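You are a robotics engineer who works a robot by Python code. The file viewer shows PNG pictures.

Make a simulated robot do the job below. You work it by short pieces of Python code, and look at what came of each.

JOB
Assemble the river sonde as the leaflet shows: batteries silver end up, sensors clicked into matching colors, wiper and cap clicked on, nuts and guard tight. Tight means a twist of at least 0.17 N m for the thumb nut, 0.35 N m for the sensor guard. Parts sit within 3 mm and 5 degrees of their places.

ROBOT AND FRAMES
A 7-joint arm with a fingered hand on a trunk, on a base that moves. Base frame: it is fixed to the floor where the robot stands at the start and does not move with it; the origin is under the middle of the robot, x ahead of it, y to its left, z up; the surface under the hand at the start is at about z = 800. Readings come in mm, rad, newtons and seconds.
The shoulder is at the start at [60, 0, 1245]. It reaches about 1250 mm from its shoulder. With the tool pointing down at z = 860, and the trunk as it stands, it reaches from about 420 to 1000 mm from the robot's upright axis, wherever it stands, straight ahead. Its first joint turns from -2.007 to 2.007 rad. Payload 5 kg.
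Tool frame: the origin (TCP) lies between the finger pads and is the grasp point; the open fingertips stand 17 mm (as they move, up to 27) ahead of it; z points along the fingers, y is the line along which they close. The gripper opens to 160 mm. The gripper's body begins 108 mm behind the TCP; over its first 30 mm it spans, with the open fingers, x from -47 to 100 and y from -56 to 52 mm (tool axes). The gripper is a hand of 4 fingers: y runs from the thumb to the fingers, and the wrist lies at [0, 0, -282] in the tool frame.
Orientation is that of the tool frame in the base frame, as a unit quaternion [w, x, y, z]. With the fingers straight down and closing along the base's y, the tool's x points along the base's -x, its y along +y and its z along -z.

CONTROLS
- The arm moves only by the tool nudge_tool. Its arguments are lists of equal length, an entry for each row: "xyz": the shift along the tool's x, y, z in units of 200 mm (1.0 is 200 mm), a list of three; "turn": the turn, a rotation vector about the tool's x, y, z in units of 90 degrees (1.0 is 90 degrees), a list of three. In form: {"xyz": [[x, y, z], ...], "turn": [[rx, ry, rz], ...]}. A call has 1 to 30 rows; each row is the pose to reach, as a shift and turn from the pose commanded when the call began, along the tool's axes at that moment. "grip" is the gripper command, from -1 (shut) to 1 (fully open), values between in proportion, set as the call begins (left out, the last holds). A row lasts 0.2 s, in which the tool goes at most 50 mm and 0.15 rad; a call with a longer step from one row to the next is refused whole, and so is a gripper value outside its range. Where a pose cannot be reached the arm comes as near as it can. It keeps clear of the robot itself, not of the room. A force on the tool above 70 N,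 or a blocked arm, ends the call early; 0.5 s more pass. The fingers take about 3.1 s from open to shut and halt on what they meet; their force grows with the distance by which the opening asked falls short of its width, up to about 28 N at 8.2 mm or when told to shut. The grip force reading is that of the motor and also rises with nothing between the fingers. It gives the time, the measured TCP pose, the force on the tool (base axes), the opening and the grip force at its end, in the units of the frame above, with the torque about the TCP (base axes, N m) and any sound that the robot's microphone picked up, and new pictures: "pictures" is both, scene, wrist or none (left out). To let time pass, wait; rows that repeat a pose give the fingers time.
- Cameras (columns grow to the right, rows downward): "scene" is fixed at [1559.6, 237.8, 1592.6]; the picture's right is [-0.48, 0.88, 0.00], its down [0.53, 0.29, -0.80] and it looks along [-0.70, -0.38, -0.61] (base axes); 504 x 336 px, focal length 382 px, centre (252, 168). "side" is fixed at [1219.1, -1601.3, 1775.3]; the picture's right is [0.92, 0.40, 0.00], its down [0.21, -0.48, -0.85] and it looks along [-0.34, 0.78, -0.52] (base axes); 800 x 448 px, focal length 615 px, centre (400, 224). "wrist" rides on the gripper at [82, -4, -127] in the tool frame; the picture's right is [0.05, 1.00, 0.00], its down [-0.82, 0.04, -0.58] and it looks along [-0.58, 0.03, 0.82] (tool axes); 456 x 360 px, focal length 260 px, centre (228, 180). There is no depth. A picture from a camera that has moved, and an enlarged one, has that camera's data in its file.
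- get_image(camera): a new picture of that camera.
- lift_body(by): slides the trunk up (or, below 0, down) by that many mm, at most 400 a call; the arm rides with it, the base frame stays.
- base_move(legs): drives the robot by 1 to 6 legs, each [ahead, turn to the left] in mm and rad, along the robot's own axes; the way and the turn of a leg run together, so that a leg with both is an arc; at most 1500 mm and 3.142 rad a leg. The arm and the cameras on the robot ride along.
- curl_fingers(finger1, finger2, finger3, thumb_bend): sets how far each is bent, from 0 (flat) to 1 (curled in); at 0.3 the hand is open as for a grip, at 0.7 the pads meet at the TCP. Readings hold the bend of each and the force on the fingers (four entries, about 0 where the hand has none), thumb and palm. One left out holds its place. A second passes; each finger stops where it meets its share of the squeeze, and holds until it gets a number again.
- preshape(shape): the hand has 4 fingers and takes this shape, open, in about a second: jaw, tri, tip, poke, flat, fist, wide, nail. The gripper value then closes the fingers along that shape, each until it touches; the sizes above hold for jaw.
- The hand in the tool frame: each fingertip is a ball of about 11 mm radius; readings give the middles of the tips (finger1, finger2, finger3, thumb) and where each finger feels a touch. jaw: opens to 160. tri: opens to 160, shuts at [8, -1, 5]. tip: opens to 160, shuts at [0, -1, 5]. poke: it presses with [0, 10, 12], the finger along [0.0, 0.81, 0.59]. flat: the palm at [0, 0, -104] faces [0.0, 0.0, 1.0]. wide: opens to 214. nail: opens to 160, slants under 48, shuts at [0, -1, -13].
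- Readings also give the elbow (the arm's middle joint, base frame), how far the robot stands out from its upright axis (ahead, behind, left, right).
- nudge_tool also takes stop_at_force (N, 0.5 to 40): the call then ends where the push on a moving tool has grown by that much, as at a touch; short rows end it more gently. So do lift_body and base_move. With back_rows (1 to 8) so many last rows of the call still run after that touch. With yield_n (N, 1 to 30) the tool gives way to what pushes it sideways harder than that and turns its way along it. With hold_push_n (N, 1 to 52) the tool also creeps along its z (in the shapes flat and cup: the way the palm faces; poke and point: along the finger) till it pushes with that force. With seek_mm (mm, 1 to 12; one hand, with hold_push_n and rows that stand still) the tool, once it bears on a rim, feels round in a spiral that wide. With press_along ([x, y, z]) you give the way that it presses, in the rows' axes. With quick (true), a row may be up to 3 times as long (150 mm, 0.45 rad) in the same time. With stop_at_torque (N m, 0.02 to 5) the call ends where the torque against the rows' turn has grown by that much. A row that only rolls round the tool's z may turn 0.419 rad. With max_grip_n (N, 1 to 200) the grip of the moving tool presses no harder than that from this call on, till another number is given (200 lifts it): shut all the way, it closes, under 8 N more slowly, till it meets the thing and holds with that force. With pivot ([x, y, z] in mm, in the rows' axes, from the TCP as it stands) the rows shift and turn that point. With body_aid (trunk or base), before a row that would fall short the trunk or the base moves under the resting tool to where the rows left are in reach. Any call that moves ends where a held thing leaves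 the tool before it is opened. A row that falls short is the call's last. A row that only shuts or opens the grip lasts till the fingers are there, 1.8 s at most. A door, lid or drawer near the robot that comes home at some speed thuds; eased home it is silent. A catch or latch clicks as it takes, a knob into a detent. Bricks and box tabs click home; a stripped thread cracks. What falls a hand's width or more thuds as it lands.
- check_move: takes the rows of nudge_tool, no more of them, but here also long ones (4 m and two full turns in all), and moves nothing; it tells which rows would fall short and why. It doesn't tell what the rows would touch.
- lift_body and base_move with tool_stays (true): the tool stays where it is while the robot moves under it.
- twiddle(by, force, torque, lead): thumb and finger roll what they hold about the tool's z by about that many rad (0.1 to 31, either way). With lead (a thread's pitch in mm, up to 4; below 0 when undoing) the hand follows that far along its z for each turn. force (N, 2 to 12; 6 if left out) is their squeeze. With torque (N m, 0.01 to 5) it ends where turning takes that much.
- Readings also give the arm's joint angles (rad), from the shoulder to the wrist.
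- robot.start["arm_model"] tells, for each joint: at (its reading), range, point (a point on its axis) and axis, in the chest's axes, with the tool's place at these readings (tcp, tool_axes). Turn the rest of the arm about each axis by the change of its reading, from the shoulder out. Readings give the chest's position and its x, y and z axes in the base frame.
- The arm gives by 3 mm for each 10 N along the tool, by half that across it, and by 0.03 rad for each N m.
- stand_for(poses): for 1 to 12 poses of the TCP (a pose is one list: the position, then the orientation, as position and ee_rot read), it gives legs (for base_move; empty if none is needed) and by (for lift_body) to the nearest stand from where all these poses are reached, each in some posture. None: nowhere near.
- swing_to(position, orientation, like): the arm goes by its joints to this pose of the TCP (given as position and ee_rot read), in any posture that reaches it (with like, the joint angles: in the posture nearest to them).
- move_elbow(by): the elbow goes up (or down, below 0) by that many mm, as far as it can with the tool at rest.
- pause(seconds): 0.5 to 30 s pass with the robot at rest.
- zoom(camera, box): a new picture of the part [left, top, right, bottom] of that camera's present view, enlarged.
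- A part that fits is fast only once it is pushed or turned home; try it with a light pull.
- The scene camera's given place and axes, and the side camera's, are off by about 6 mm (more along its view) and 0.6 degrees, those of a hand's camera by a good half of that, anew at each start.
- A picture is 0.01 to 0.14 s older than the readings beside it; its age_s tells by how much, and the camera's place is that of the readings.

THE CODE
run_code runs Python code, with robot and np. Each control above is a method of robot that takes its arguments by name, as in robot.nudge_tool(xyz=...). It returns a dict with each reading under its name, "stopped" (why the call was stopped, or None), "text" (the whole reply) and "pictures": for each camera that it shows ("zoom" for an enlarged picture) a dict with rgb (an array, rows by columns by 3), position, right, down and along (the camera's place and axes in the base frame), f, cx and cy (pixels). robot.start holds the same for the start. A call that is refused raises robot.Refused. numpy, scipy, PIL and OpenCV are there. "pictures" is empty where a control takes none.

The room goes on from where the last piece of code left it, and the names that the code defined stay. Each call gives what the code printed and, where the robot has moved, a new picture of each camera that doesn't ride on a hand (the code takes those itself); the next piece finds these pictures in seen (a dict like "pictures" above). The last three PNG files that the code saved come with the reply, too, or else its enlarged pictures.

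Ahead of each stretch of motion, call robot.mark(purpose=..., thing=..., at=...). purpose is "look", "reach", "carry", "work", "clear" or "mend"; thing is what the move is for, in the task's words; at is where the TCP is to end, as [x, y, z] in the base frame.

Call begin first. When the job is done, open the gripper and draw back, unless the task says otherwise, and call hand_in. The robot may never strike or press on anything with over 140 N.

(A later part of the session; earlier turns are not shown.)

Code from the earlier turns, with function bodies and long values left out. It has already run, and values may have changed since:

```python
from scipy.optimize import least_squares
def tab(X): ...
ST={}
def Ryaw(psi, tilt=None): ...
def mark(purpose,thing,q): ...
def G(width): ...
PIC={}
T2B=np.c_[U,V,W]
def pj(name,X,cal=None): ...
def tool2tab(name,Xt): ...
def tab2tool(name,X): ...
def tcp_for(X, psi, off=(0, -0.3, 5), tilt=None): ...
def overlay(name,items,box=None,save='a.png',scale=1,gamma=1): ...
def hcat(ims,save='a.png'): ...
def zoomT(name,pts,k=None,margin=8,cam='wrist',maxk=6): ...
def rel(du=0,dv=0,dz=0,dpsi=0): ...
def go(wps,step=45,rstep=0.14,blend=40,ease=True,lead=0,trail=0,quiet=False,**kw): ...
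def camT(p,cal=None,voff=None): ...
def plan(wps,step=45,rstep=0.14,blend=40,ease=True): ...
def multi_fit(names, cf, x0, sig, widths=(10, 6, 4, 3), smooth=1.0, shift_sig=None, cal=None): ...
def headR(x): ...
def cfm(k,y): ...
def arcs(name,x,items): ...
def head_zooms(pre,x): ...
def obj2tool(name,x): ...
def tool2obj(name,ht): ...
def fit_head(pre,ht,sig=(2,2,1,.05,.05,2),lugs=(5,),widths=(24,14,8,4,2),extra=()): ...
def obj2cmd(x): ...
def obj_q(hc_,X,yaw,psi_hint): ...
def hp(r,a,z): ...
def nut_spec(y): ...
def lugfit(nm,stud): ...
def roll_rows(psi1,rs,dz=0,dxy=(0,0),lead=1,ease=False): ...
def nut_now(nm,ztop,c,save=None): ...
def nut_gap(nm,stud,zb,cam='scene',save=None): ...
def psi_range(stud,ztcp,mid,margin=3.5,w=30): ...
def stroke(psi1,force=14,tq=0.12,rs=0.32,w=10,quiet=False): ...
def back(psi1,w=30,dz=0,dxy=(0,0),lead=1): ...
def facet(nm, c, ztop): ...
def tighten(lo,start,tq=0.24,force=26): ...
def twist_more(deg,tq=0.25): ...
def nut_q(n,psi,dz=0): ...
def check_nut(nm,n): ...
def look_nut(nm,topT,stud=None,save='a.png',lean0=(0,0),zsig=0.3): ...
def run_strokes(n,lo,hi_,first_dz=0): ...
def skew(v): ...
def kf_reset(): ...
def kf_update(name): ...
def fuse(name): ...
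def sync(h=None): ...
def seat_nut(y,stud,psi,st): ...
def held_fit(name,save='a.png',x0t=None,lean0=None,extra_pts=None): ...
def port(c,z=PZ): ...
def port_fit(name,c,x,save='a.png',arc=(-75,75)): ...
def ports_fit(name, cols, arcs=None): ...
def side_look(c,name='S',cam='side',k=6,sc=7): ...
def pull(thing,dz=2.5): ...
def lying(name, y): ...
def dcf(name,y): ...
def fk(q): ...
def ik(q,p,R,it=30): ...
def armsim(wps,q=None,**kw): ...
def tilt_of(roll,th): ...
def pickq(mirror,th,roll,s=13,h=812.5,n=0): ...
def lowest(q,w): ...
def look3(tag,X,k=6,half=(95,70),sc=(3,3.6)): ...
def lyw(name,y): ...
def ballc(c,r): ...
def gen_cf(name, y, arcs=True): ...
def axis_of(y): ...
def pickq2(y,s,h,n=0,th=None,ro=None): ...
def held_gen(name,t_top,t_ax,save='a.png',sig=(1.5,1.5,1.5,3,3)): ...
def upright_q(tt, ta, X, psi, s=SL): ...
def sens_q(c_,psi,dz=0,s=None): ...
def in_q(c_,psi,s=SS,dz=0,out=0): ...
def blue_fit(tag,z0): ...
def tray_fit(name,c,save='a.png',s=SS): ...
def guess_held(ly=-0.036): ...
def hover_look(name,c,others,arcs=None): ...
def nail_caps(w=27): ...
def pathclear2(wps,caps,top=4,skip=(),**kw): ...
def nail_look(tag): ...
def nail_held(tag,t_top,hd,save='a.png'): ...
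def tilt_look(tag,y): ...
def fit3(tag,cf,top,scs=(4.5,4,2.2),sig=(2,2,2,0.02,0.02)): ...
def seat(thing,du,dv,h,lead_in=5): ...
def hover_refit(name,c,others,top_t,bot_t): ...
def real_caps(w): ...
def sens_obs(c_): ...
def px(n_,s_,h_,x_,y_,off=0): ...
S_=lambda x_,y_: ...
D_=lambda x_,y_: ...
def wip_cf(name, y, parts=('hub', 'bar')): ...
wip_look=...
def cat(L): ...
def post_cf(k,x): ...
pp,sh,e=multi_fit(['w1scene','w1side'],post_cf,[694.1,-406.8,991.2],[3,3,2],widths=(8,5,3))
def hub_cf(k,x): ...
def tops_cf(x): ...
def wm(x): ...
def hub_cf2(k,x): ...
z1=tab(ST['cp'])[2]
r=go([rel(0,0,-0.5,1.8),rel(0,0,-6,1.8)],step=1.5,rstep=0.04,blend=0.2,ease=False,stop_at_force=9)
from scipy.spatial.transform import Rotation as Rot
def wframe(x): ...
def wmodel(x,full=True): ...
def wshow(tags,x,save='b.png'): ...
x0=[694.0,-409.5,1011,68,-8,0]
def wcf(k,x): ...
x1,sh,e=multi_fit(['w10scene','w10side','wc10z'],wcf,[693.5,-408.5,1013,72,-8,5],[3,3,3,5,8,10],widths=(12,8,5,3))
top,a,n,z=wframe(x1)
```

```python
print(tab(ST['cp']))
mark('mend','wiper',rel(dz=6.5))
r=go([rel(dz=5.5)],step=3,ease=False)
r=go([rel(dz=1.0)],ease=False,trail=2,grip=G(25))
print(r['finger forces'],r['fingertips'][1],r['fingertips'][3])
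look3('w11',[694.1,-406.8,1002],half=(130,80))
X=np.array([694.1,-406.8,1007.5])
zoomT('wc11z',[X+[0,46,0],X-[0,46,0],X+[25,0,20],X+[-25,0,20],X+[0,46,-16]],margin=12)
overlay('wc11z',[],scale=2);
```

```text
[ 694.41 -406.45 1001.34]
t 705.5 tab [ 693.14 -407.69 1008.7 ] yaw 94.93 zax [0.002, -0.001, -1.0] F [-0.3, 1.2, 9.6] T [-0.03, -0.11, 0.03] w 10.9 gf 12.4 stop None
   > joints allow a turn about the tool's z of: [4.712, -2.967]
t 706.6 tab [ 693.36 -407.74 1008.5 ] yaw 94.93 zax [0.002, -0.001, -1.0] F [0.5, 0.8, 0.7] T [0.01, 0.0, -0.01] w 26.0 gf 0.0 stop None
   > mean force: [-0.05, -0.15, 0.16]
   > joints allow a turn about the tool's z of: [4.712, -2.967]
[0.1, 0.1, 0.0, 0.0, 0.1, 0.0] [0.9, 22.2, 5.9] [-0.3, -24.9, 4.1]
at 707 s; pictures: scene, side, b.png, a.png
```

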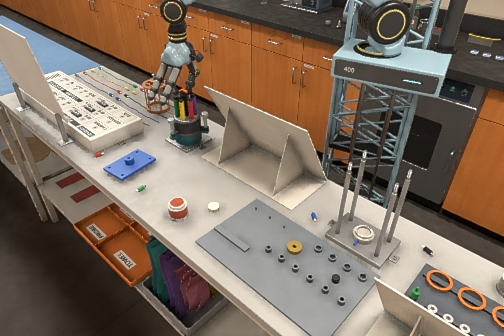

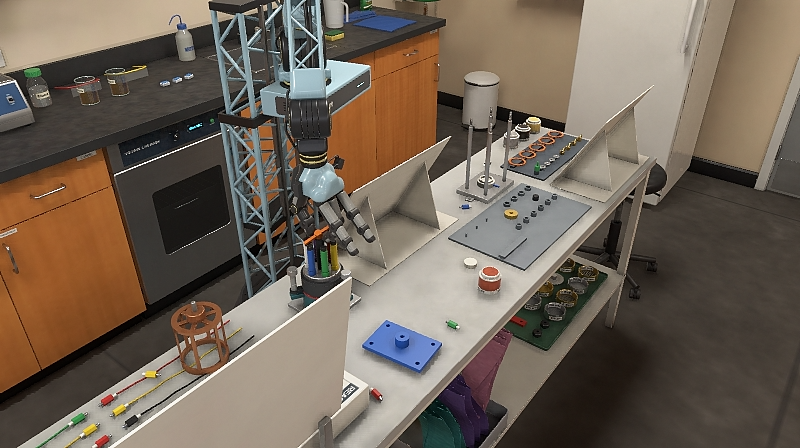

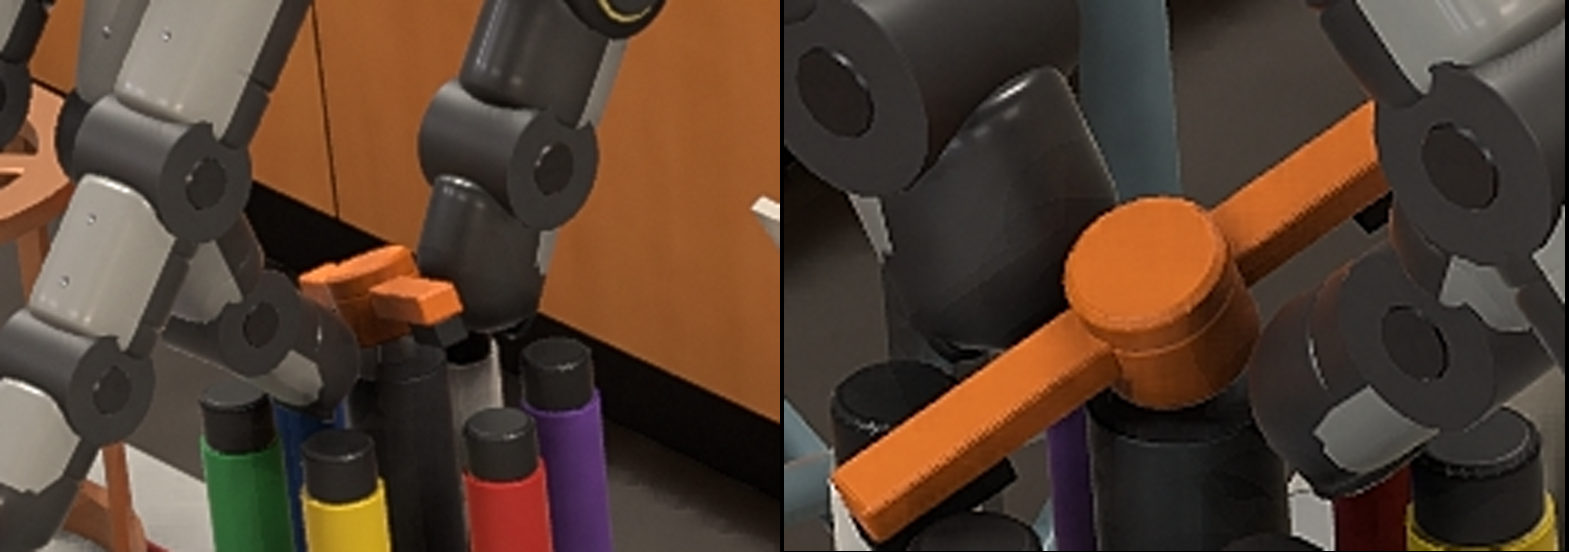

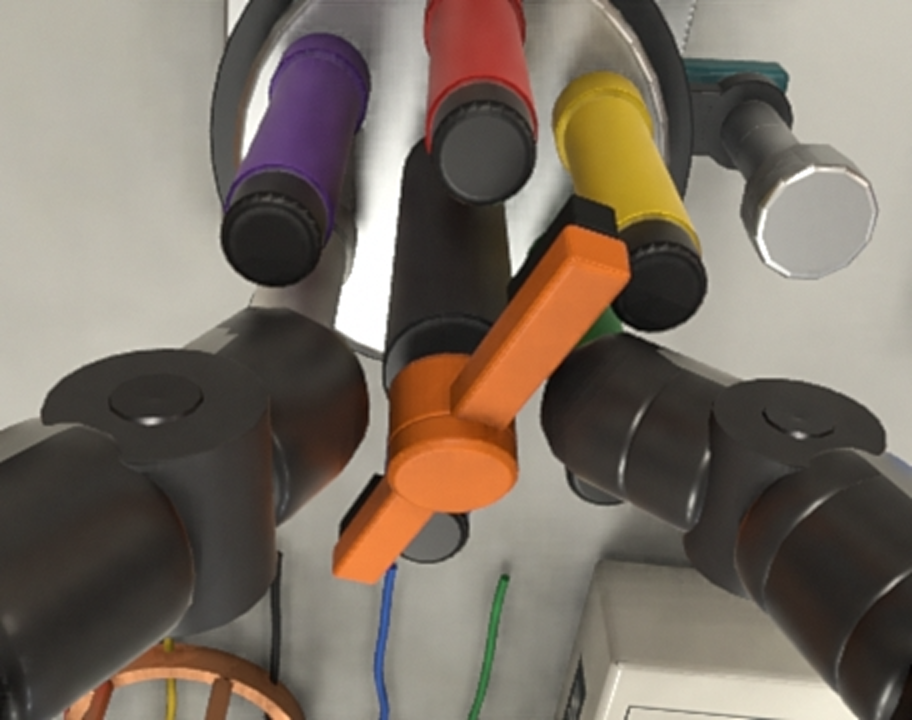

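```python
x2,sh,e=multi_fit(['w11scene','w11side','wc11z'],wcf,[694.3,-412.5,1011.5,70,-20,10],[4,4,4,6,10,12],widths=(16,12,8,5,3)); print(x2,e)
wshow(['w11scene','w11side','wc11z'],x2)
top,a,n,z=wframe(x2); print('hub bottom centre',top-15.6*z,'axis',z,'tilt',np.degrees(np.arccos(z[2])),'bar',a)
for nm,X in (('top',top),('mid',top-7*z),('bottom',top-15.6*z)): print(nm,tab2tool('wc11z',X))
print('brush low end',top-38*a-16.5*z, top-22*a-16.5*z,'blue',port('blue',988.3),'white',port('white',988.3))
```

```text
[ 691.27 -408.46 1014.4    64.39  -21.01  -20.84] {'w11scene': 0.66, 'w11side': 0.91, 'wc11z': 1.59}
hub bottom centre [ 698.37 -405.66 1000.79] axis [-0.45 -0.18  0.87] tilt 29.261649243414368 bar [0.29 0.9  0.34]
top [-2.1  -3.18 -6.45]
mid [-1.11  0.09 -0.34]
bottom [0.1  4.12 7.16]
brush low end [ 687.82 -439.58  987.27] [ 692.43 -425.23  992.63] blue [ 694.27 -438.8   988.3 ] white [ 666.47 -422.94  988.3 ]
at 707 s; pictures: b.png
```

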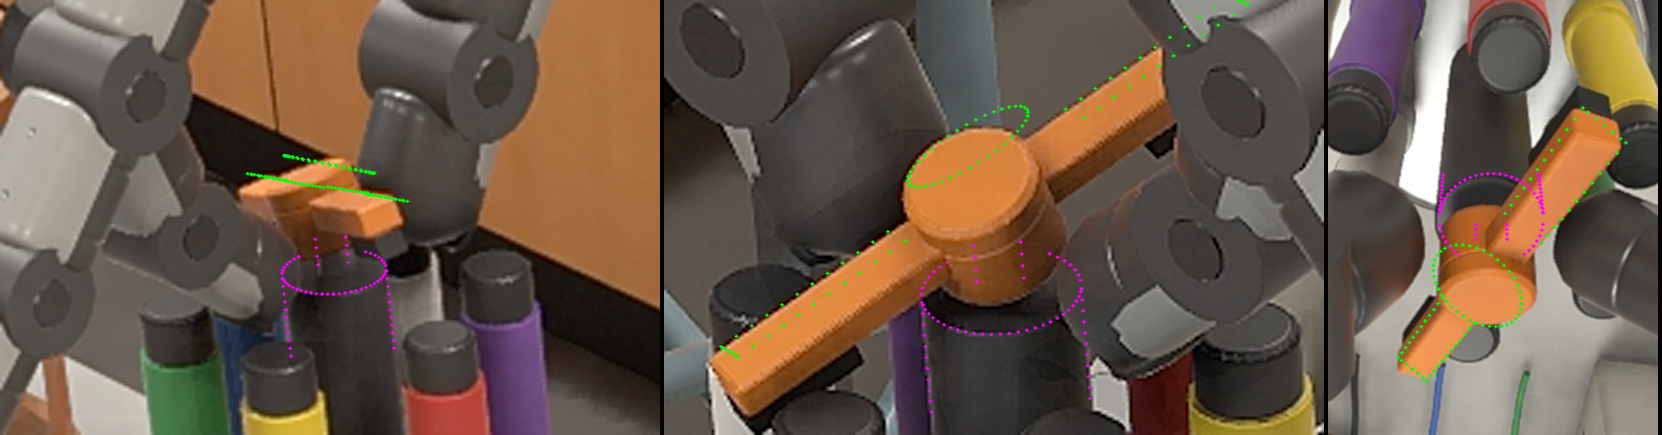

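```python
def panel(k,px,py):
    uv=pj(k,np.array([[694.1,-406.8,1002]]))[0]; return np.array([int(uv[0]-110)+px/3,int(uv[1]-75)+py/3])
obs=[('wc11z',np.array([453,475])/2,(0,0,0)),('wc11z',np.array([335,575])/2,(-40,3.95,-5.2)),('wc11z',np.array([376,582])/2,(-40,-3.95,-5.2)),
     ('wc11z',np.array([573,262])/2,(40,3.95,-5.2)),('wc11z',np.array([628,275])/2,(40,-3.95,-5.2)),
     ('w11side',panel('w11side',712-663,368),(-40,3.95,-5.2)),('w11side',panel('w11side',745-663,400),(-40,-3.95,-5.2)),('w11side',panel('w11side',973-663,178),(0,0,0)),
     ('w11scene',panel('w11scene',357,212),(40,-3.95,-5.2)),('w11scene',panel('w11scene',401,203),(40,3.95,-5.2)),('w11scene',panel('w11scene',307,174),(0,0,0))]
def f(x):
    top,a,n,z=wframe(x); return np.concatenate([pj(k,np.array([top+c[0]*a+c[1]*n+c[2]*z]))[0]-uv for k,uv,c in obs])
s=least_squares(f,[694.3,-412.5,1011.5,70,-20,10]); print(s.x,np.round(s.fun,1))
x2,sh,e=multi_fit(['w11scene','w11side','wc11z'],wcf,s.x,[1,1,1,2,3,3],widths=(4,3)); print(x2,e)
wshow(['w11scene','w11side','wc11z'],x2)
top,a,n,z=wframe(x2); print('hub bottom centre',top-15.6*z,'axis',z,'tilt',np.degrees(np.arccos(z[2])),'bar',a)
for nm,X in (('top',top),('mid',top-7*z),('bottom',top-15.6*z)): print(nm,tab2tool('wc11z',X))
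print('brush low end',top-38*a-16.5*z, top-22*a-16.5*z,'blue',port('blue',988.3),'white',port('white',988.3))
```

```text
[ 694.65 -412.38 1012.1    76.54  -20.59   10.12] [ 1.8  3.8  0.5 -2.4  2.4 -2.  -1.1 -3.6  2.4 -0.7 -2.7 -0.6 -3.   0.5 -3.5  0.2  1.2 -0.3 -1.4 -2.6 -0.6 -1. ]
[ 694.67 -412.54 1012.21   76.11  -19.84   10.34] {'w11scene': 0.48, 'w11side': 0.42, 'wc11z': 0.33}
hub bottom centre [ 693.39 -406.77  997.77] axis [ 0.08 -0.37  0.93] tilt 22.27310355839067 bar [0.28 0.9  0.33]
top [-6.46 -0.16 -4.24]
mid [-3.81 -0.51  2.23]
bottom [-0.56 -0.94 10.18]
brush low end [ 682.49 -440.58  984.25] [ 687.05 -426.21  989.59] blue [ 694.27 -438.8   988.3 ] white [ 666.47 -422.94  988.3 ]
at 707 s; pictures: b.png
```

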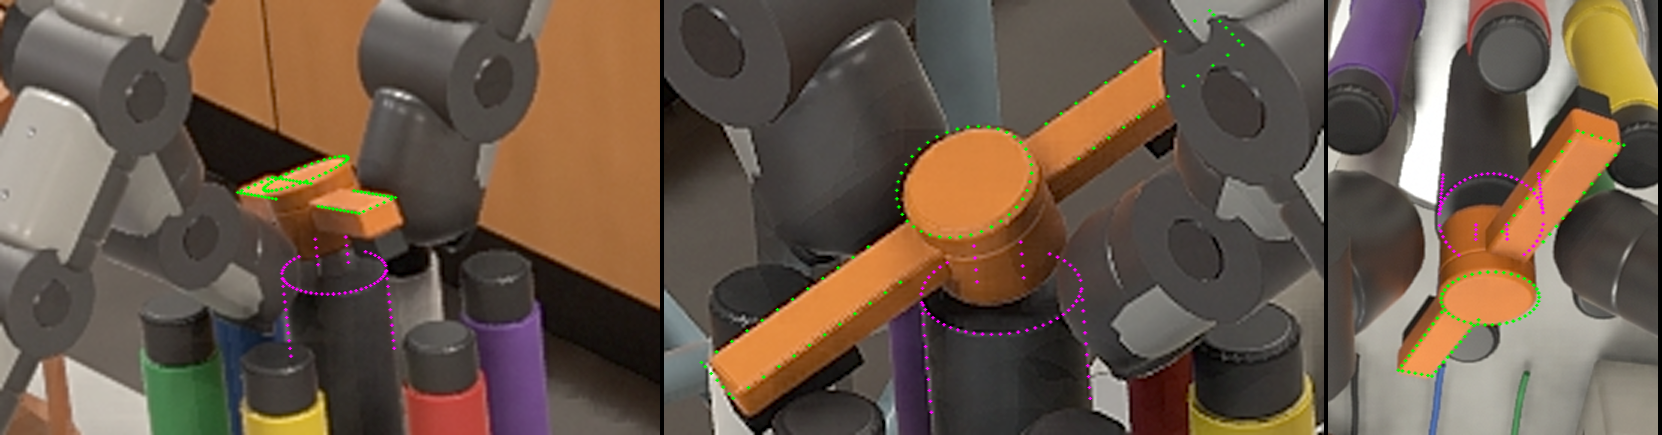

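```python
top,a,n,z=wframe(x2)
ax=np.cross([0,0,1],z); TW=np.degrees(np.arccos(z[2]))*ax/np.linalg.norm(ax); print(TW)
a0=Rot.from_rotvec(-np.radians(TW)).apply(a); yw=np.degrees(np.arctan2(a0[1],a0[0])); print('untilted yaw',yw)
Xg=top-3.6*z
q=(*tcp_for(Xg,79,(0,-0.6,4.8),TW),79,TW); print(q)
print(pathclear2([q],real_caps(25),top=5)); armsim([q])
# hand vs wiper along the way
Wp=np.array([top+s*a-8*z for s in np.linspace(-40,40,41) if abs(s)>9]); 
for qq in plan([q],step=2,rstep=0.06)[::2]:
    R=T2B.T@Ryaw(qq[3],qq[4:]).as_matrix(); f=qq[:3]+R@[0,22.8,5.9]; t=qq[:3]+R@[0,-24.9,4.1]
    dax=lambda P: np.linalg.norm(np.cross(P-top,z))-8.9
    print(np.round(qq,1),'hub gap f,t',round(dax(f)-10.5,1),round(dax(t)-12,1),'bar gap',round(np.linalg.norm(Wp-f,axis=1).min()-15,1),round(np.linalg.norm(Wp-t,axis=1).min()-16.5,1))
```

```text
[21.74  4.84 -0.  ]
untilted yaw 74.29747679176387
(np.float64(696.5945741941509), np.float64(-412.03580880565823), np.float64(1013.0941954450988), 79, array([21.74,  4.84, -0.  ]))
[(1.4, 'in_green', 'f0', [697.0, -412.0, 1013.0, 79.0]), (4.5, 'post', 'f0', [696.0, -412.0, 1013.0, 80.0]), (6.0, 'in_yellow', 'f0', [694.0, -407.0, 1008.0, 94.0]), (7.1, 'in_white', 't0', [694.0, -407.0, 1008.0, 94.0]), (17.0, 'in_blue', 'f0', [697.0, -412.0, 1013.0, 79.0])]
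 end q [ 0.85  0.87 -0.19  1.41  0.02  1.24 -0.55] max err 0.0 min margin 0.77 forearm axis to leaf 255 elbow [ 531. -180. 1536.] j6 [ 794. -455. 1274.]
[ 694.5 -406.7 1008.2   94.3    1.3    0.3   -0. ] hub gap f,t 4.2 3.4 bar gap 6.6 7.5
[ 695.  -407.9 1009.4   90.7    6.1    1.3   -0. ] hub gap f,t 3.9 3.6 bar gap 7.4 8.1
[ 695.5 -409.2 1010.5   87.1   11.     2.4   -0. ] hub gap f,t 3.6 3.5 bar gap 8.3 8.9
[ 696.  -410.5 1011.7   83.4   15.8    3.5   -0. ] hub gap f,t 3.5 3.3 bar gap 9.1 9.9
[ 696.5 -411.8 1012.8   79.8   20.7    4.6   -0. ] hub gap f,t 3.3 2.9 bar gap 9.9 10.9
at 707 s; pictures: none, as the robot has not moved
```

```python
def tilt_tab(psi,rv): return (T2B.T@Ryaw(psi).as_matrix()).T@np.array(rv,float)
TT=tilt_tab(79,TW); print(TT,(T2B.T@Ryaw(79,TT).as_matrix())[:,2],z)
q=(*tcp_for(Xg,79,(0,-0.6,4.8),TT),79,TT); print(q)
print(pathclear2([q],real_caps(25),top=5)); armsim([q])
for qq in plan([q],step=2,rstep=0.06)[::2]+[np.r_[q[:4],q[4]]]:
    R=T2B.T@Ryaw(qq[3],qq[4:]).as_matrix(); f=qq[:3]+R@[0,22.8,5.9]; t=qq[:3]+R@[0,-24.9,4.1]
    dax=lambda P: np.linalg.norm(np.cross(P-top,z))-8.9
    print(np.round(qq,1),'hub gap f,t',round(dax(f)-10.5,1),round(dax(t)-12,1),'bar gap',round(np.linalg.norm(Wp-f,axis=1).min()-15,1),round(np.linalg.norm(Wp-t,axis=1).min()-16.5,1),'nails z',np.round([(f+R@[0,0,14.8])[2],(t+R@[0,-3.6,15.1])[2]],1))
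```

```text
[ 8.9  20.42  0.  ] [-0.08  0.37 -0.93] [ 0.08 -0.37  0.93]
(np.float64(695.3587964031179), np.float64(-413.08431390468706), np.float64(1013.2252585824774), 79, array([ 8.9 , 20.42,  0.  ]))
[(6.0, 'in_green', 'f0', [695.0, -412.0, 1012.0, 81.0]), (6.2, 'in_yellow', 'f0', [694.0, -407.0, 1008.0, 94.0]), (6.4, 'post', 'f0', [694.0, -407.0, 1008.0, 94.0]), (6.8, 'in_white', 't0', [694.0, -407.0, 1008.0, 94.0])]
 end q [ 1.07  0.84 -0.03  1.45  0.23  1.2  -0.76] max err 0.0 min margin 0.81 forearm axis to leaf 258 elbow [ 470. -239. 1547.] j6 [ 719. -517. 1274.]
[ 694.4 -406.7 1008.2   94.3    0.5    1.2   -0. ] hub gap f,t 4.2 3.4 bar gap 6.5 7.5 nails z [987.3 989.3]
[ 694.6 -408.2 1009.4   90.7    2.5    5.8   -0. ] hub gap f,t 3.9 3.6 bar gap 7.1 8.0 nails z [987.8 991.6]
[ 694.9 -409.7 1010.6   87.1    4.5   10.3   -0. ] hub gap f,t 3.8 3.7 bar gap 7.8 8.4 nails z [988.5 994. ]
[ 695.1 -411.2 1011.8   83.4    6.5   14.8   -0. ] hub gap f,t 3.8 3.6 bar gap 8.7 8.9 nails z [989.3 996.5]
[ 695.3 -412.7 1013.    79.8    8.5   19.4   -0. ] hub gap f,t 4.0 3.4 bar gap 9.7 9.4 nails z [990.4 999.2]
[ 695.4 -413.1 1013.2   79.     8.9   20.4    0. ] hub gap f,t 4.0 3.4 bar gap 9.9 9.5 nails z [990.6 999.8]
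at 707 s; pictures: none, as the robot has not moved
```

```python
TT=tilt_tab(84,TW)
q=(*tcp_for(Xg,84,(0,-0.6,4.8),TT),84,TT); print(q)
mark('mend','wiper',q)
r=go([q],step=3,rstep=0.09,stop_at_force=3)
print(r['finger forces'],r['fingertips'][1],r['fingertips'][3])
def wlook3(tag,x0,sig=(2,2,2,4,5,5),widths=(8,5,3)):
    look3(tag,[694.1,-406.8,1002],half=(130,80)); X=np.array([694.1,-406.8,1007.5])
    zoomT(tag+'z',[X+[0,46,0],X-[0,46,0],X+[25,0,20],X+[-25,0,20],X+[0,46,-16]],margin=12)
    x,sh,e=multi_fit([tag+'scene',tag+'side',tag+'z'],wcf,x0,sig,widths=widths); print(x,e)
    wshow([tag+'scene',tag+'side',tag+'z'],x)
    top,a,n,z=wframe(x); print('hub bottom',top-15.6*z,'axis',z,'tilt',np.degrees(np.arccos(z[2])),'top in tool',tab2tool(tag+'z',top),'3.6 below',tab2tool(tag+'z',top-3.6*z)); return x
x3=wlook3('w12',x2)
overlay('w12z',[wmodel(x3)[0]],scale=2);
```

```text
(np.float64(695.3673258962946), np.float64(-413.03610287742794), np.float64(1013.2437724143527), 84, array([ 7.09, 21.11,  0.  ]))
t 708.3 tab [ 695.86 -412.45 1013.7 ] yaw 82.69 zax [-0.084, 0.368, -0.926] F [-0.7, -0.1, 0.6] T [0.05, 0.0, 0.01] w 26.9 gf 0.1 stop None
   > joints allow a turn about the tool's z of: [4.363, -2.967]
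[0.0, 0.0, 0.0, 0.1, 0.0, 0.0] [0.1, 22.8, 5.8] [-0.3, -24.9, 4.1]
[ 694.57 -411.52 1012.53   76.09  -19.45    9.92] {'w12scene': 0.38, 'w12side': 0.76, 'w12z': 0.53}
hub bottom [ 693.36 -405.87  998.04] axis [ 0.08 -0.36  0.93] tilt 21.7447429892434 top in tool [ 0.77 -1.38  0.98] 3.6 below [ 0.75 -1.36  4.58]
at 708 s; pictures: scene, side, b.png, a.png
```

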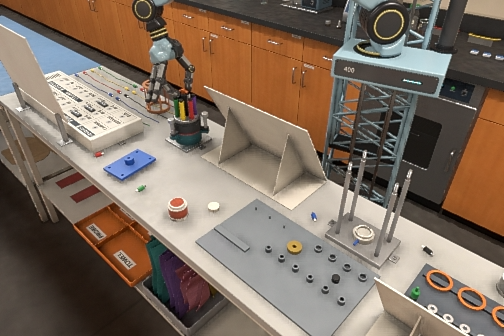

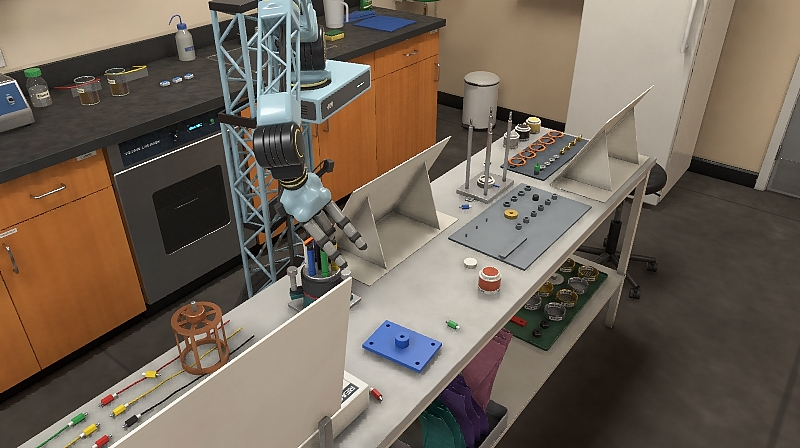

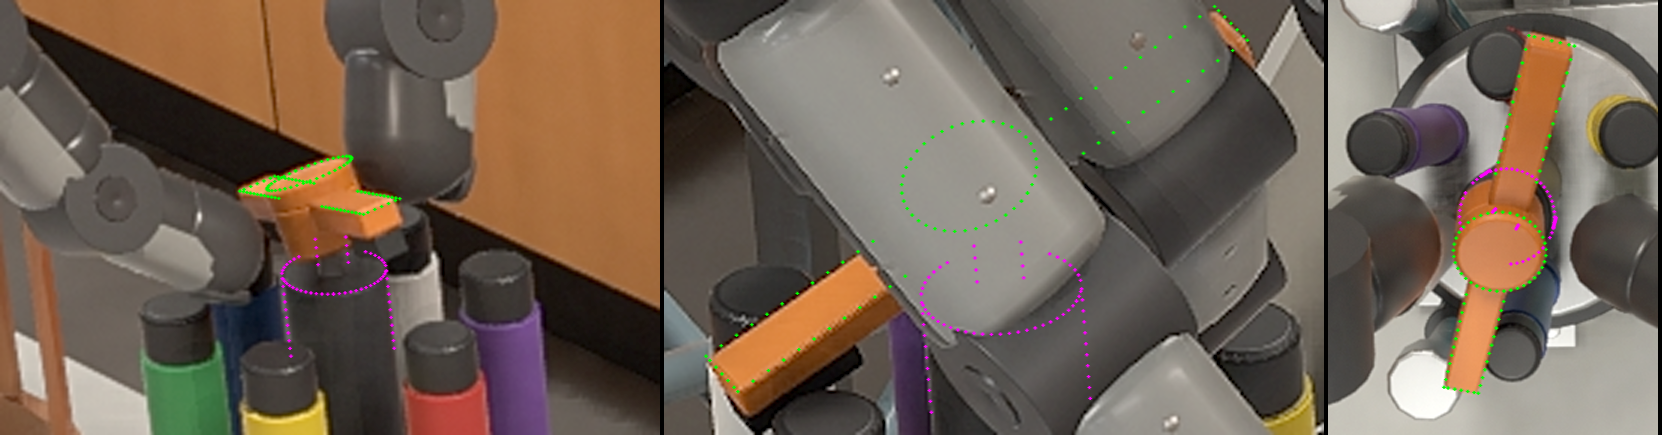

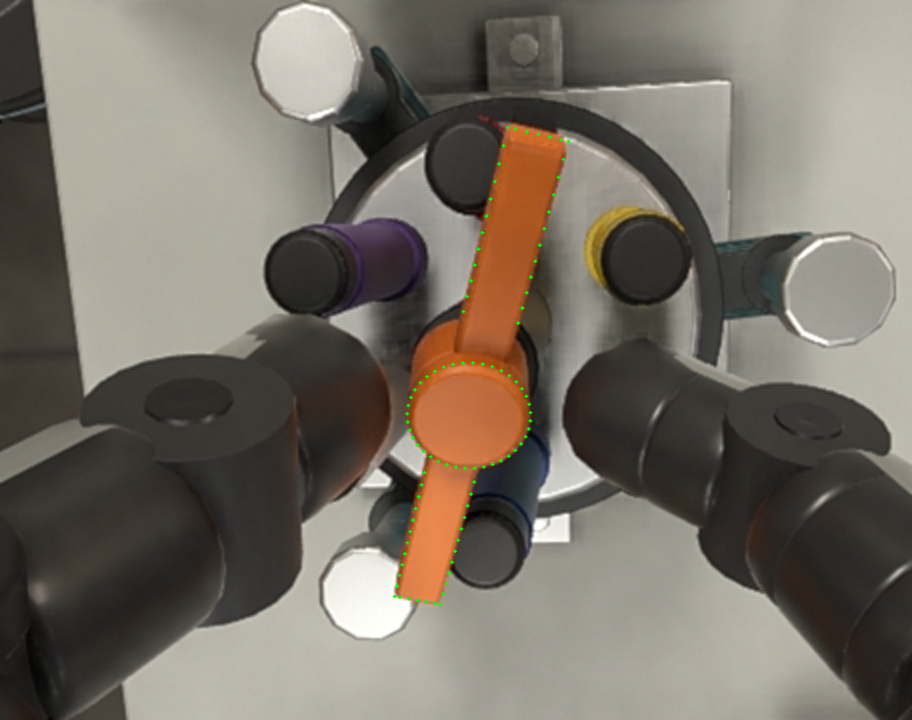

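```python
Rt=T2B.T@ST['cR'].as_matrix(); d=Rt@np.array([0.5,-0.7,0.2])
mark('mend','wiper',rel(*d))
r=go([rel(*d)],ease=False,trail=1,grip=-1,max_grip_n=6)
print(r['finger forces'],r['fingertips'][1],r['fingertips'][3])
x4=wlook3('w13',x3)
overlay('w13z',[wmodel(x4)[0]],scale=2);
```

```text
t 709.9 tab [ 695.43 -411.22 1012.1 ] yaw 82.70 zax [-0.081, 0.371, -0.925] F [1.0, -0.1, -0.2] T [-0.02, 0.01, -0.01] w 16.2 gf 5.6 stop None
   > touch: [-, [-0.3, 9.0, 4.5], -, [-0.5, -7.4, 3.6]]
   > joints allow a turn about the tool's z of: [4.363, -2.967]
[0.0, 5.6, 0.0, 0.0, 4.9, 0.1] [0.3, 16.7, 6.0] [-0.6, -19.3, 4.4]
[ 695.47 -410.08 1013.13   75.84  -15.63    9.13] {'w13scene': 0.45, 'w13side': 0.77, 'w13z': 0.73}
hub bottom [ 694.18 -405.42  998.29] axis [ 0.08 -0.3   0.95] tilt 18.042891359661144 top in tool [1.36 0.33 0.42] 3.6 below [1.09 0.36 4.01]
at 710 s; pictures: scene, side, b.png, a.png
```

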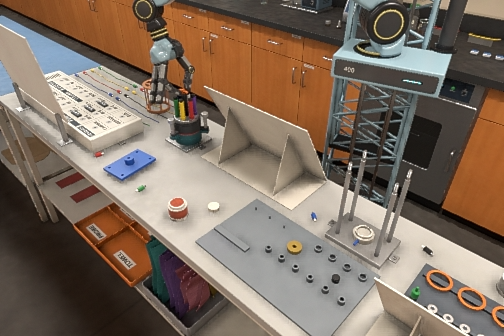

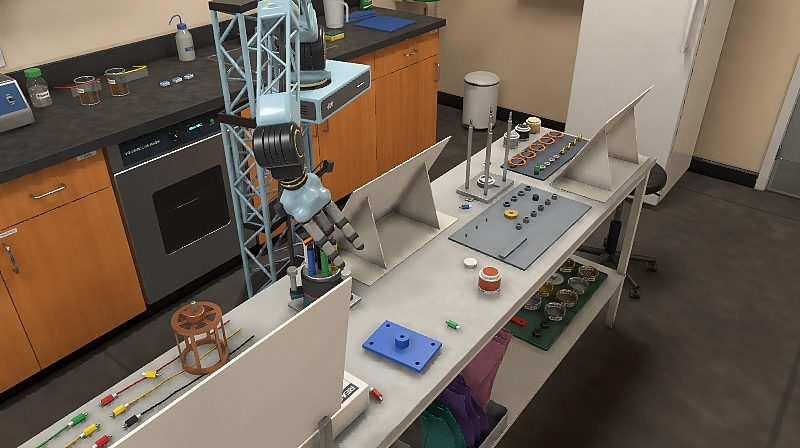

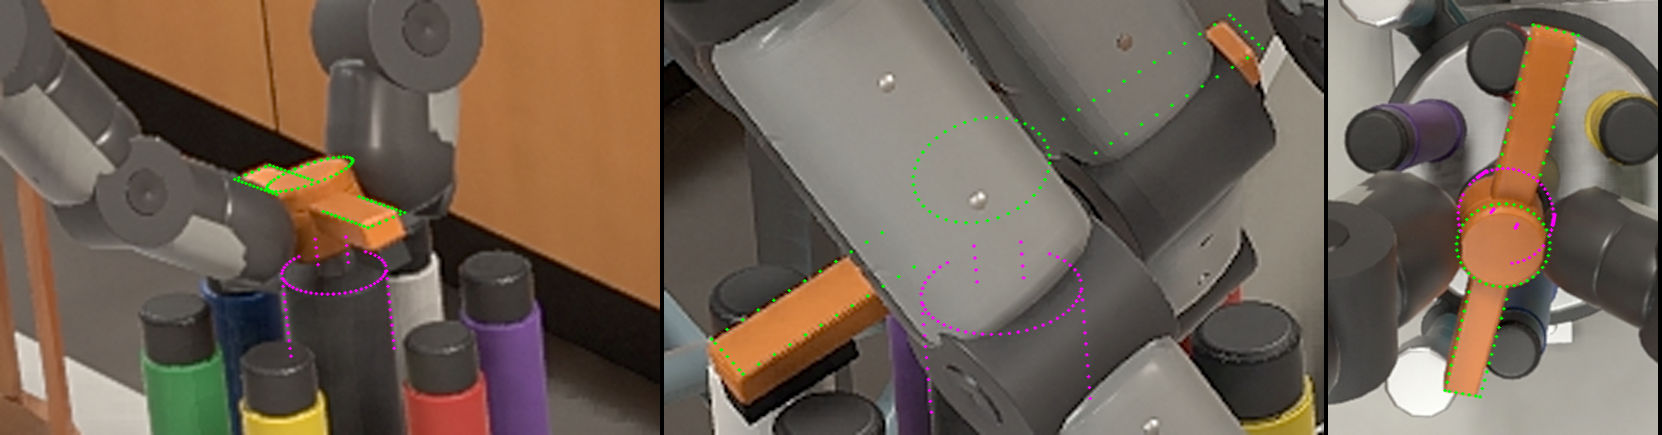

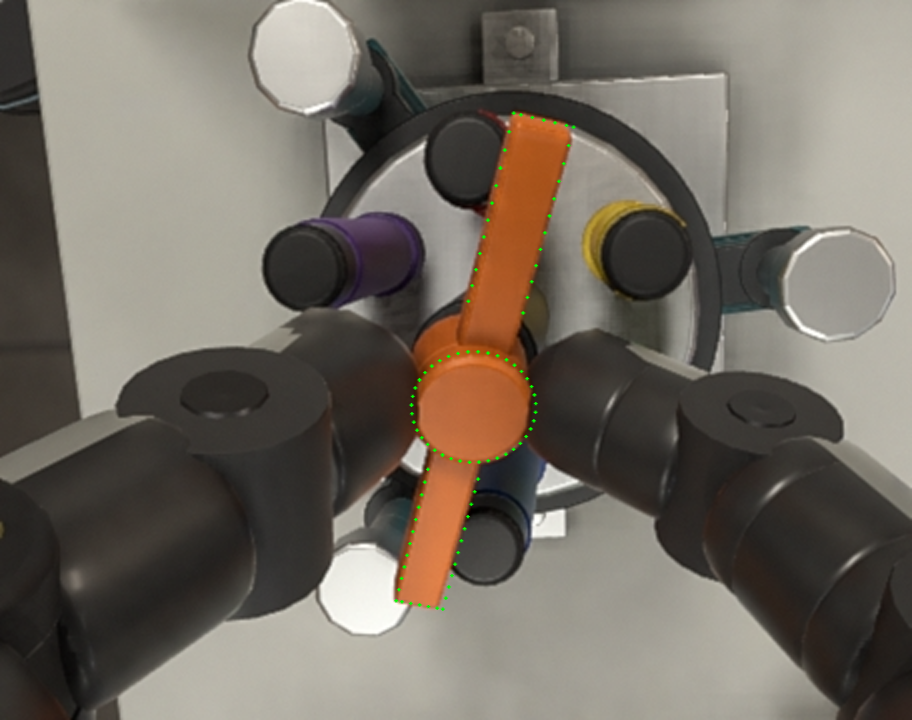

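```python
top,a,n,z=wframe(x4)
top=np.array([695.1,-410.7,1012.7])
ax=np.cross(z,[0,0,1]); Ru=Rot.from_rotvec(np.arccos(z[2])*ax/np.linalg.norm(ax))
a1=Ru.apply(a); dy=90.3-np.degrees(np.arctan2(a1[1],a1[0])); Rd=Rot.from_euler('z',dy,degrees=True)*Ru
Rt=Rot.from_matrix(T2B.T@ST['cR'].as_matrix()); Rf=Rd*Rt
psi_f=ST['psi']+dy
tf=np.degrees((Rot.from_matrix(T2B.T@Ryaw(psi_f).as_matrix()).inv()*Rf).as_rotvec()); psi_f-=tf[2]
tf=np.degrees((Rot.from_matrix(T2B.T@Ryaw(psi_f).as_matrix()).inv()*Rf).as_rotvec())
c=tab(ST['cp']); pf=np.array([694.1,-406.9,1012.3])+Rd.apply(c-top)
q=(*pf,psi_f,tf); print(dy,q); print(pathclear2([q],real_caps(16),top=4))
mark('mend','wiper',q)
r=go([q],step=3,rstep=0.07,stop_at_force=4)
print(r['finger forces'],r['fingertips'][1],r['fingertips'][3])
x5=wlook3('w14',[694.1,-406.9,1012.3,90.3,0,0])
overlay('w14z',[wmodel(x5)[0]],scale=2);
```

```text
15.716999299515152 (np.float64(694.2055063519481), np.float64(-408.05856123213186), np.float64(1013.1463444668223), np.float64(99.89735204183913), array([ 0.51,  4.3 , -0.  ]))
[(5.8, 'post', 'f0', [695.0, -410.0, 1013.0, 92.0]), (9.2, 'in_green', 'f0', [695.0, -412.0, 1013.0, 85.0]), (11.1, 'in_white', 't0', [694.0, -408.0, 1013.0, 100.0]), (11.5, 'in_yellow', 'f0', [694.0, -408.0, 1013.0, 99.0])]
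t 711.7 tab [ 693.52 -408.73 1014.2 ] yaw 99.95 zax [-0.021, 0.075, -0.997] F [0.0, -0.7, -0.3] T [0.0, 0.0, 0.04] w 16.2 gf 5.6 stop None
   > touch: [-, [0.7, 9.1, 5.0], -, [-0.8, -7.6, 3.3]]
   > joints allow a turn about the tool's z of: [4.712, -2.793]
[0.1, 5.5, 0.1, 0.1, 5.1, 0.1] [0.0, 18.1, 6.8] [-0.6, -19.3, 4.4]
[ 694.18 -407.6  1012.64   89.93   -2.05    0.4 ] {'w14scene': 0.44, 'w14side': 0.28, 'w14z': 0.99}
hub bottom [ 694.08 -407.04  997.05] axis [ 0.01 -0.04  1.  ] tilt 2.0880639649279122 top in tool [0.67 0.16 1.  ] 3.6 below [0.54 0.18 4.6 ]
at 712 s; pictures: scene, side, b.png, a.png
```

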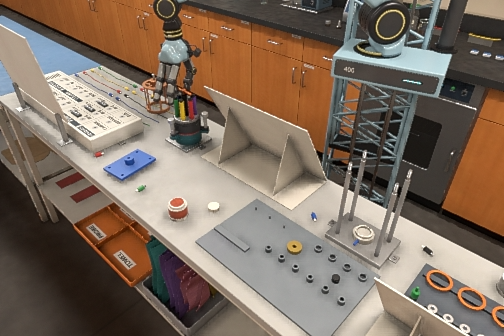

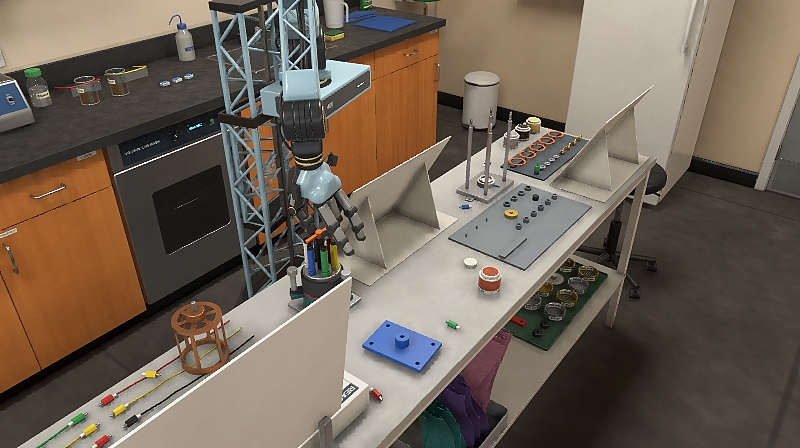

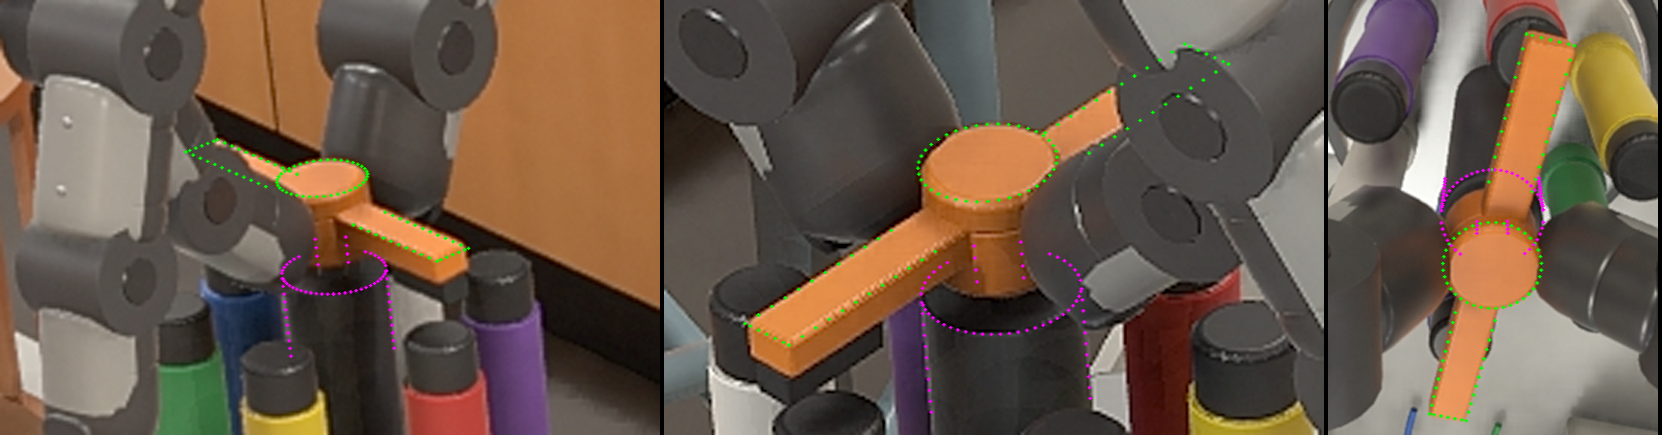

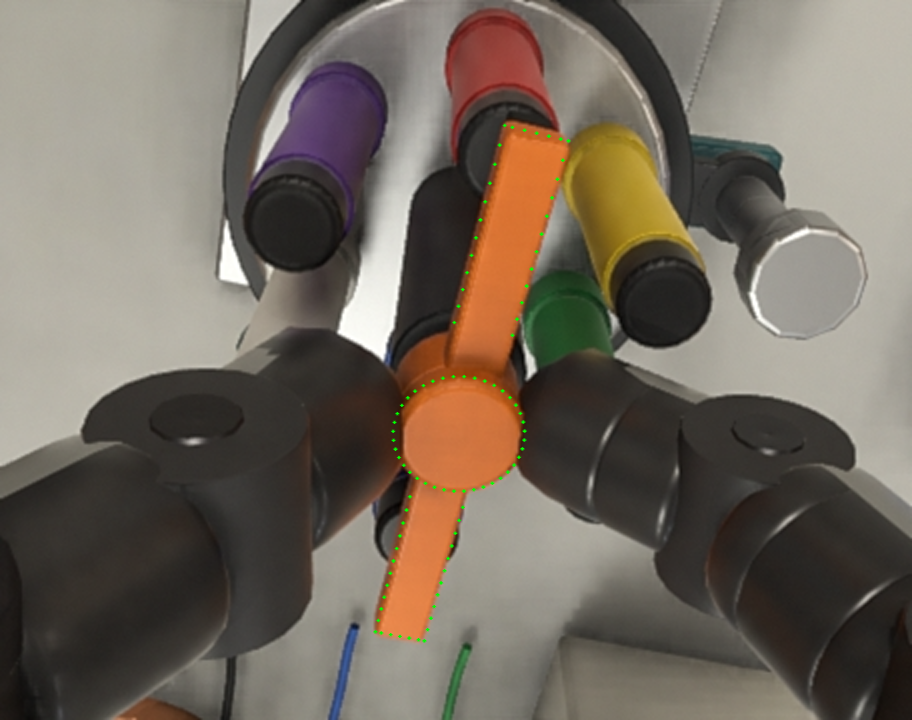

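```python
c=tab(ST['cp']); q=(c[0],c[1]+0.6,c[2]-3.4,ST['psi']+0.4,np.array([0.3,2.4,0]))
mark('mend','wiper',q)
r=go([q],step=1.7,ease=False,stop_at_force=2.5)
print(r['finger forces'],r['fingertips'][1],r['fingertips'][3])
x6=wlook3('w15',[694.1,-406.9,1009.3,90.3,0,0])
```

```text
t 712.8 tab [ 693.99 -408.19 1010.4 ] yaw 100.21 zax [-0.012, 0.041, -0.999] F [0.7, -0.5, -0.2] T [0.02, 0.0, -0.02] w 16.2 gf 6.6 stop None
   > touch: [-, [-0.4, 8.4, 5.7], -, [-0.3, -7.9, 4.3]]
   > joints allow a turn about the tool's z of: [4.712, -2.793]
[0.0, 5.2, 0.1, 0.1, 5.2, 0.0] [0.0, 18.1, 6.8] [-0.6, -19.3, 4.4]
[ 694.2  -406.79 1009.29   89.84   -0.09   -0.95] {'w15scene': 0.41, 'w15side': 0.36, 'w15z': 0.88}
hub bottom [ 694.46 -406.77  993.7 ] axis [-0.02 -0.    1.  ] tilt 0.9553308992269993 top in tool [0.99 0.14 0.78] 3.6 below [0.84 0.21 4.37]
at 713 s; pictures: scene, side, b.png
```

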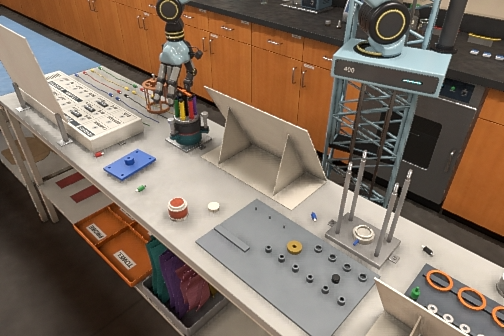

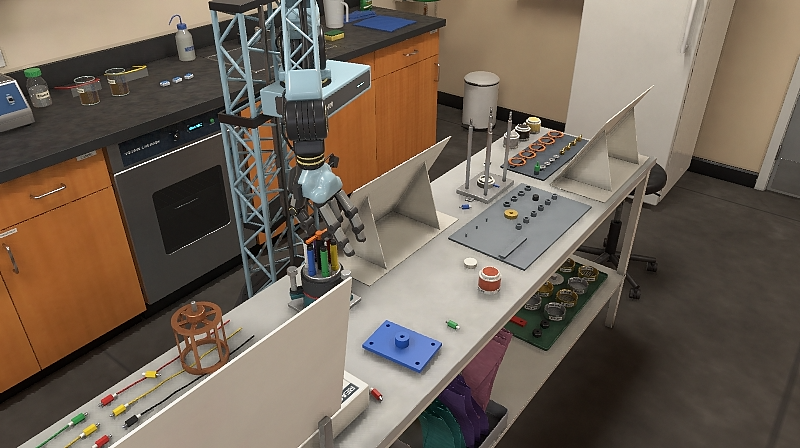

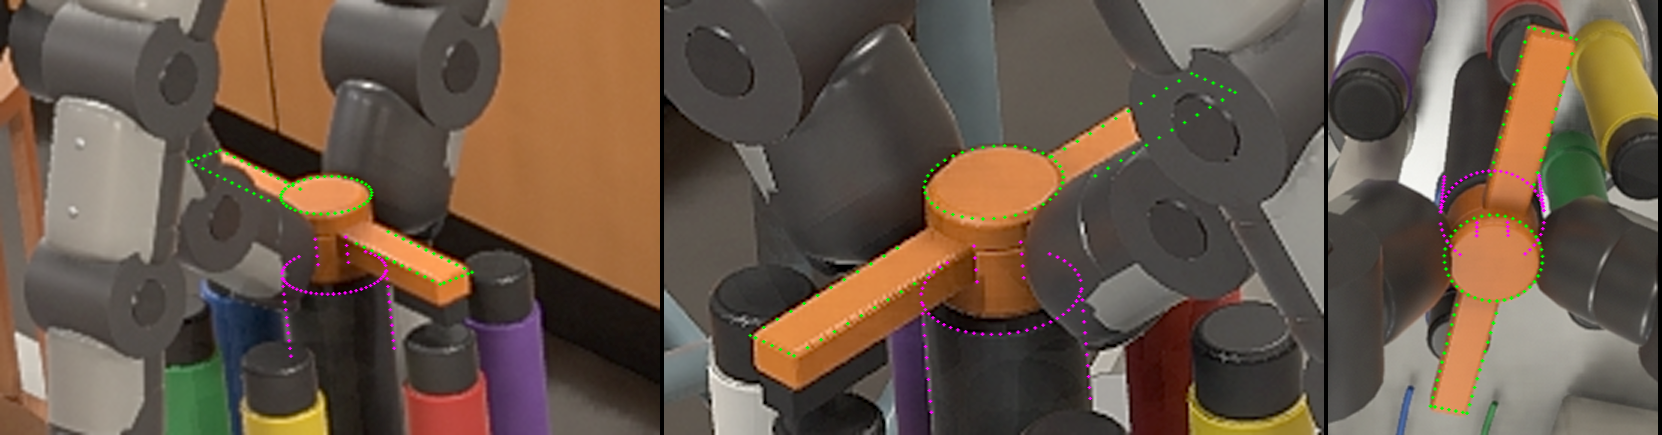

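```python
c=tab(ST['cp']); ps=ST['psi']
Pq=tcp_for([694.1,-406.9,1013.0],ps,(0,22.8,20.7)); print(Pq)
mark('mend','wiper',Pq)
r=go([(c[0],c[1],1037,ps,np.zeros(3)),(Pq[0],Pq[1],1037,ps),(*Pq,ps)],step=[10,14,6],blend=[5,2],lead=1,grip=G(25))
print(r['finger forces'],r['fingertips'][1],r['fingertips'][3])
x7=wlook3('w16',[694.1,-406.9,1008.9,90,0,0])
look3('w16b',[694.1,-406.8,1012],half=(110,70))
B=tool2tab('w16z',np.array(r['fingertips'][1])); print('ball',B)
ims=[]
for k in ['w16bscene','w16bside']:
    uv=pj(k,np.array([[694.1,-406.8,1014]]))[0]
    ims.append(overlay(k,[np.array([[694.1,-406.9,z_] for z_ in np.arange(1009,1030,1.)]),np.array([B,B-[0,0,14.8]])],[uv[0]-80,uv[1]-70,uv[0]+80,uv[1]+50],save=None,scale=4.5,gamma=0.7))
hcat(ims,'a.png')
```

```text
[ 671.67 -410.98 1033.7 ]
t 715.5 tab [ 670.12 -409.1  1033.3 ] yaw 100.22 zax [0.004, -0.0, -1.0] F [-0.6, 0.5, 0.4] T [0.03, 0.02, 0.01] w 24.9 gf 0.1 stop None
   > joints allow a turn about the tool's z of: [4.712, -2.793]
[0.2, 0.0, 0.0, 0.0, 0.1, 0.0] [-0.4, 22.1, 6.2] [0.3, -24.8, 3.5]
[ 694.02 -407.21 1008.56   89.88    0.19    1.67] {'w16scene': 0.32, 'w16side': 0.28, 'w16z': 0.41}
hub bottom [ 693.57 -407.26  992.97] axis [0.03 0.   1.  ] tilt 1.6824913236240677 top in tool [-1.19 22.86 25.03] 3.6 below [-1.17 22.74 28.63]
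ball [ 693.03 -406.52 1027.39]
at 716 s; pictures: scene, side, b.png, a.png
```

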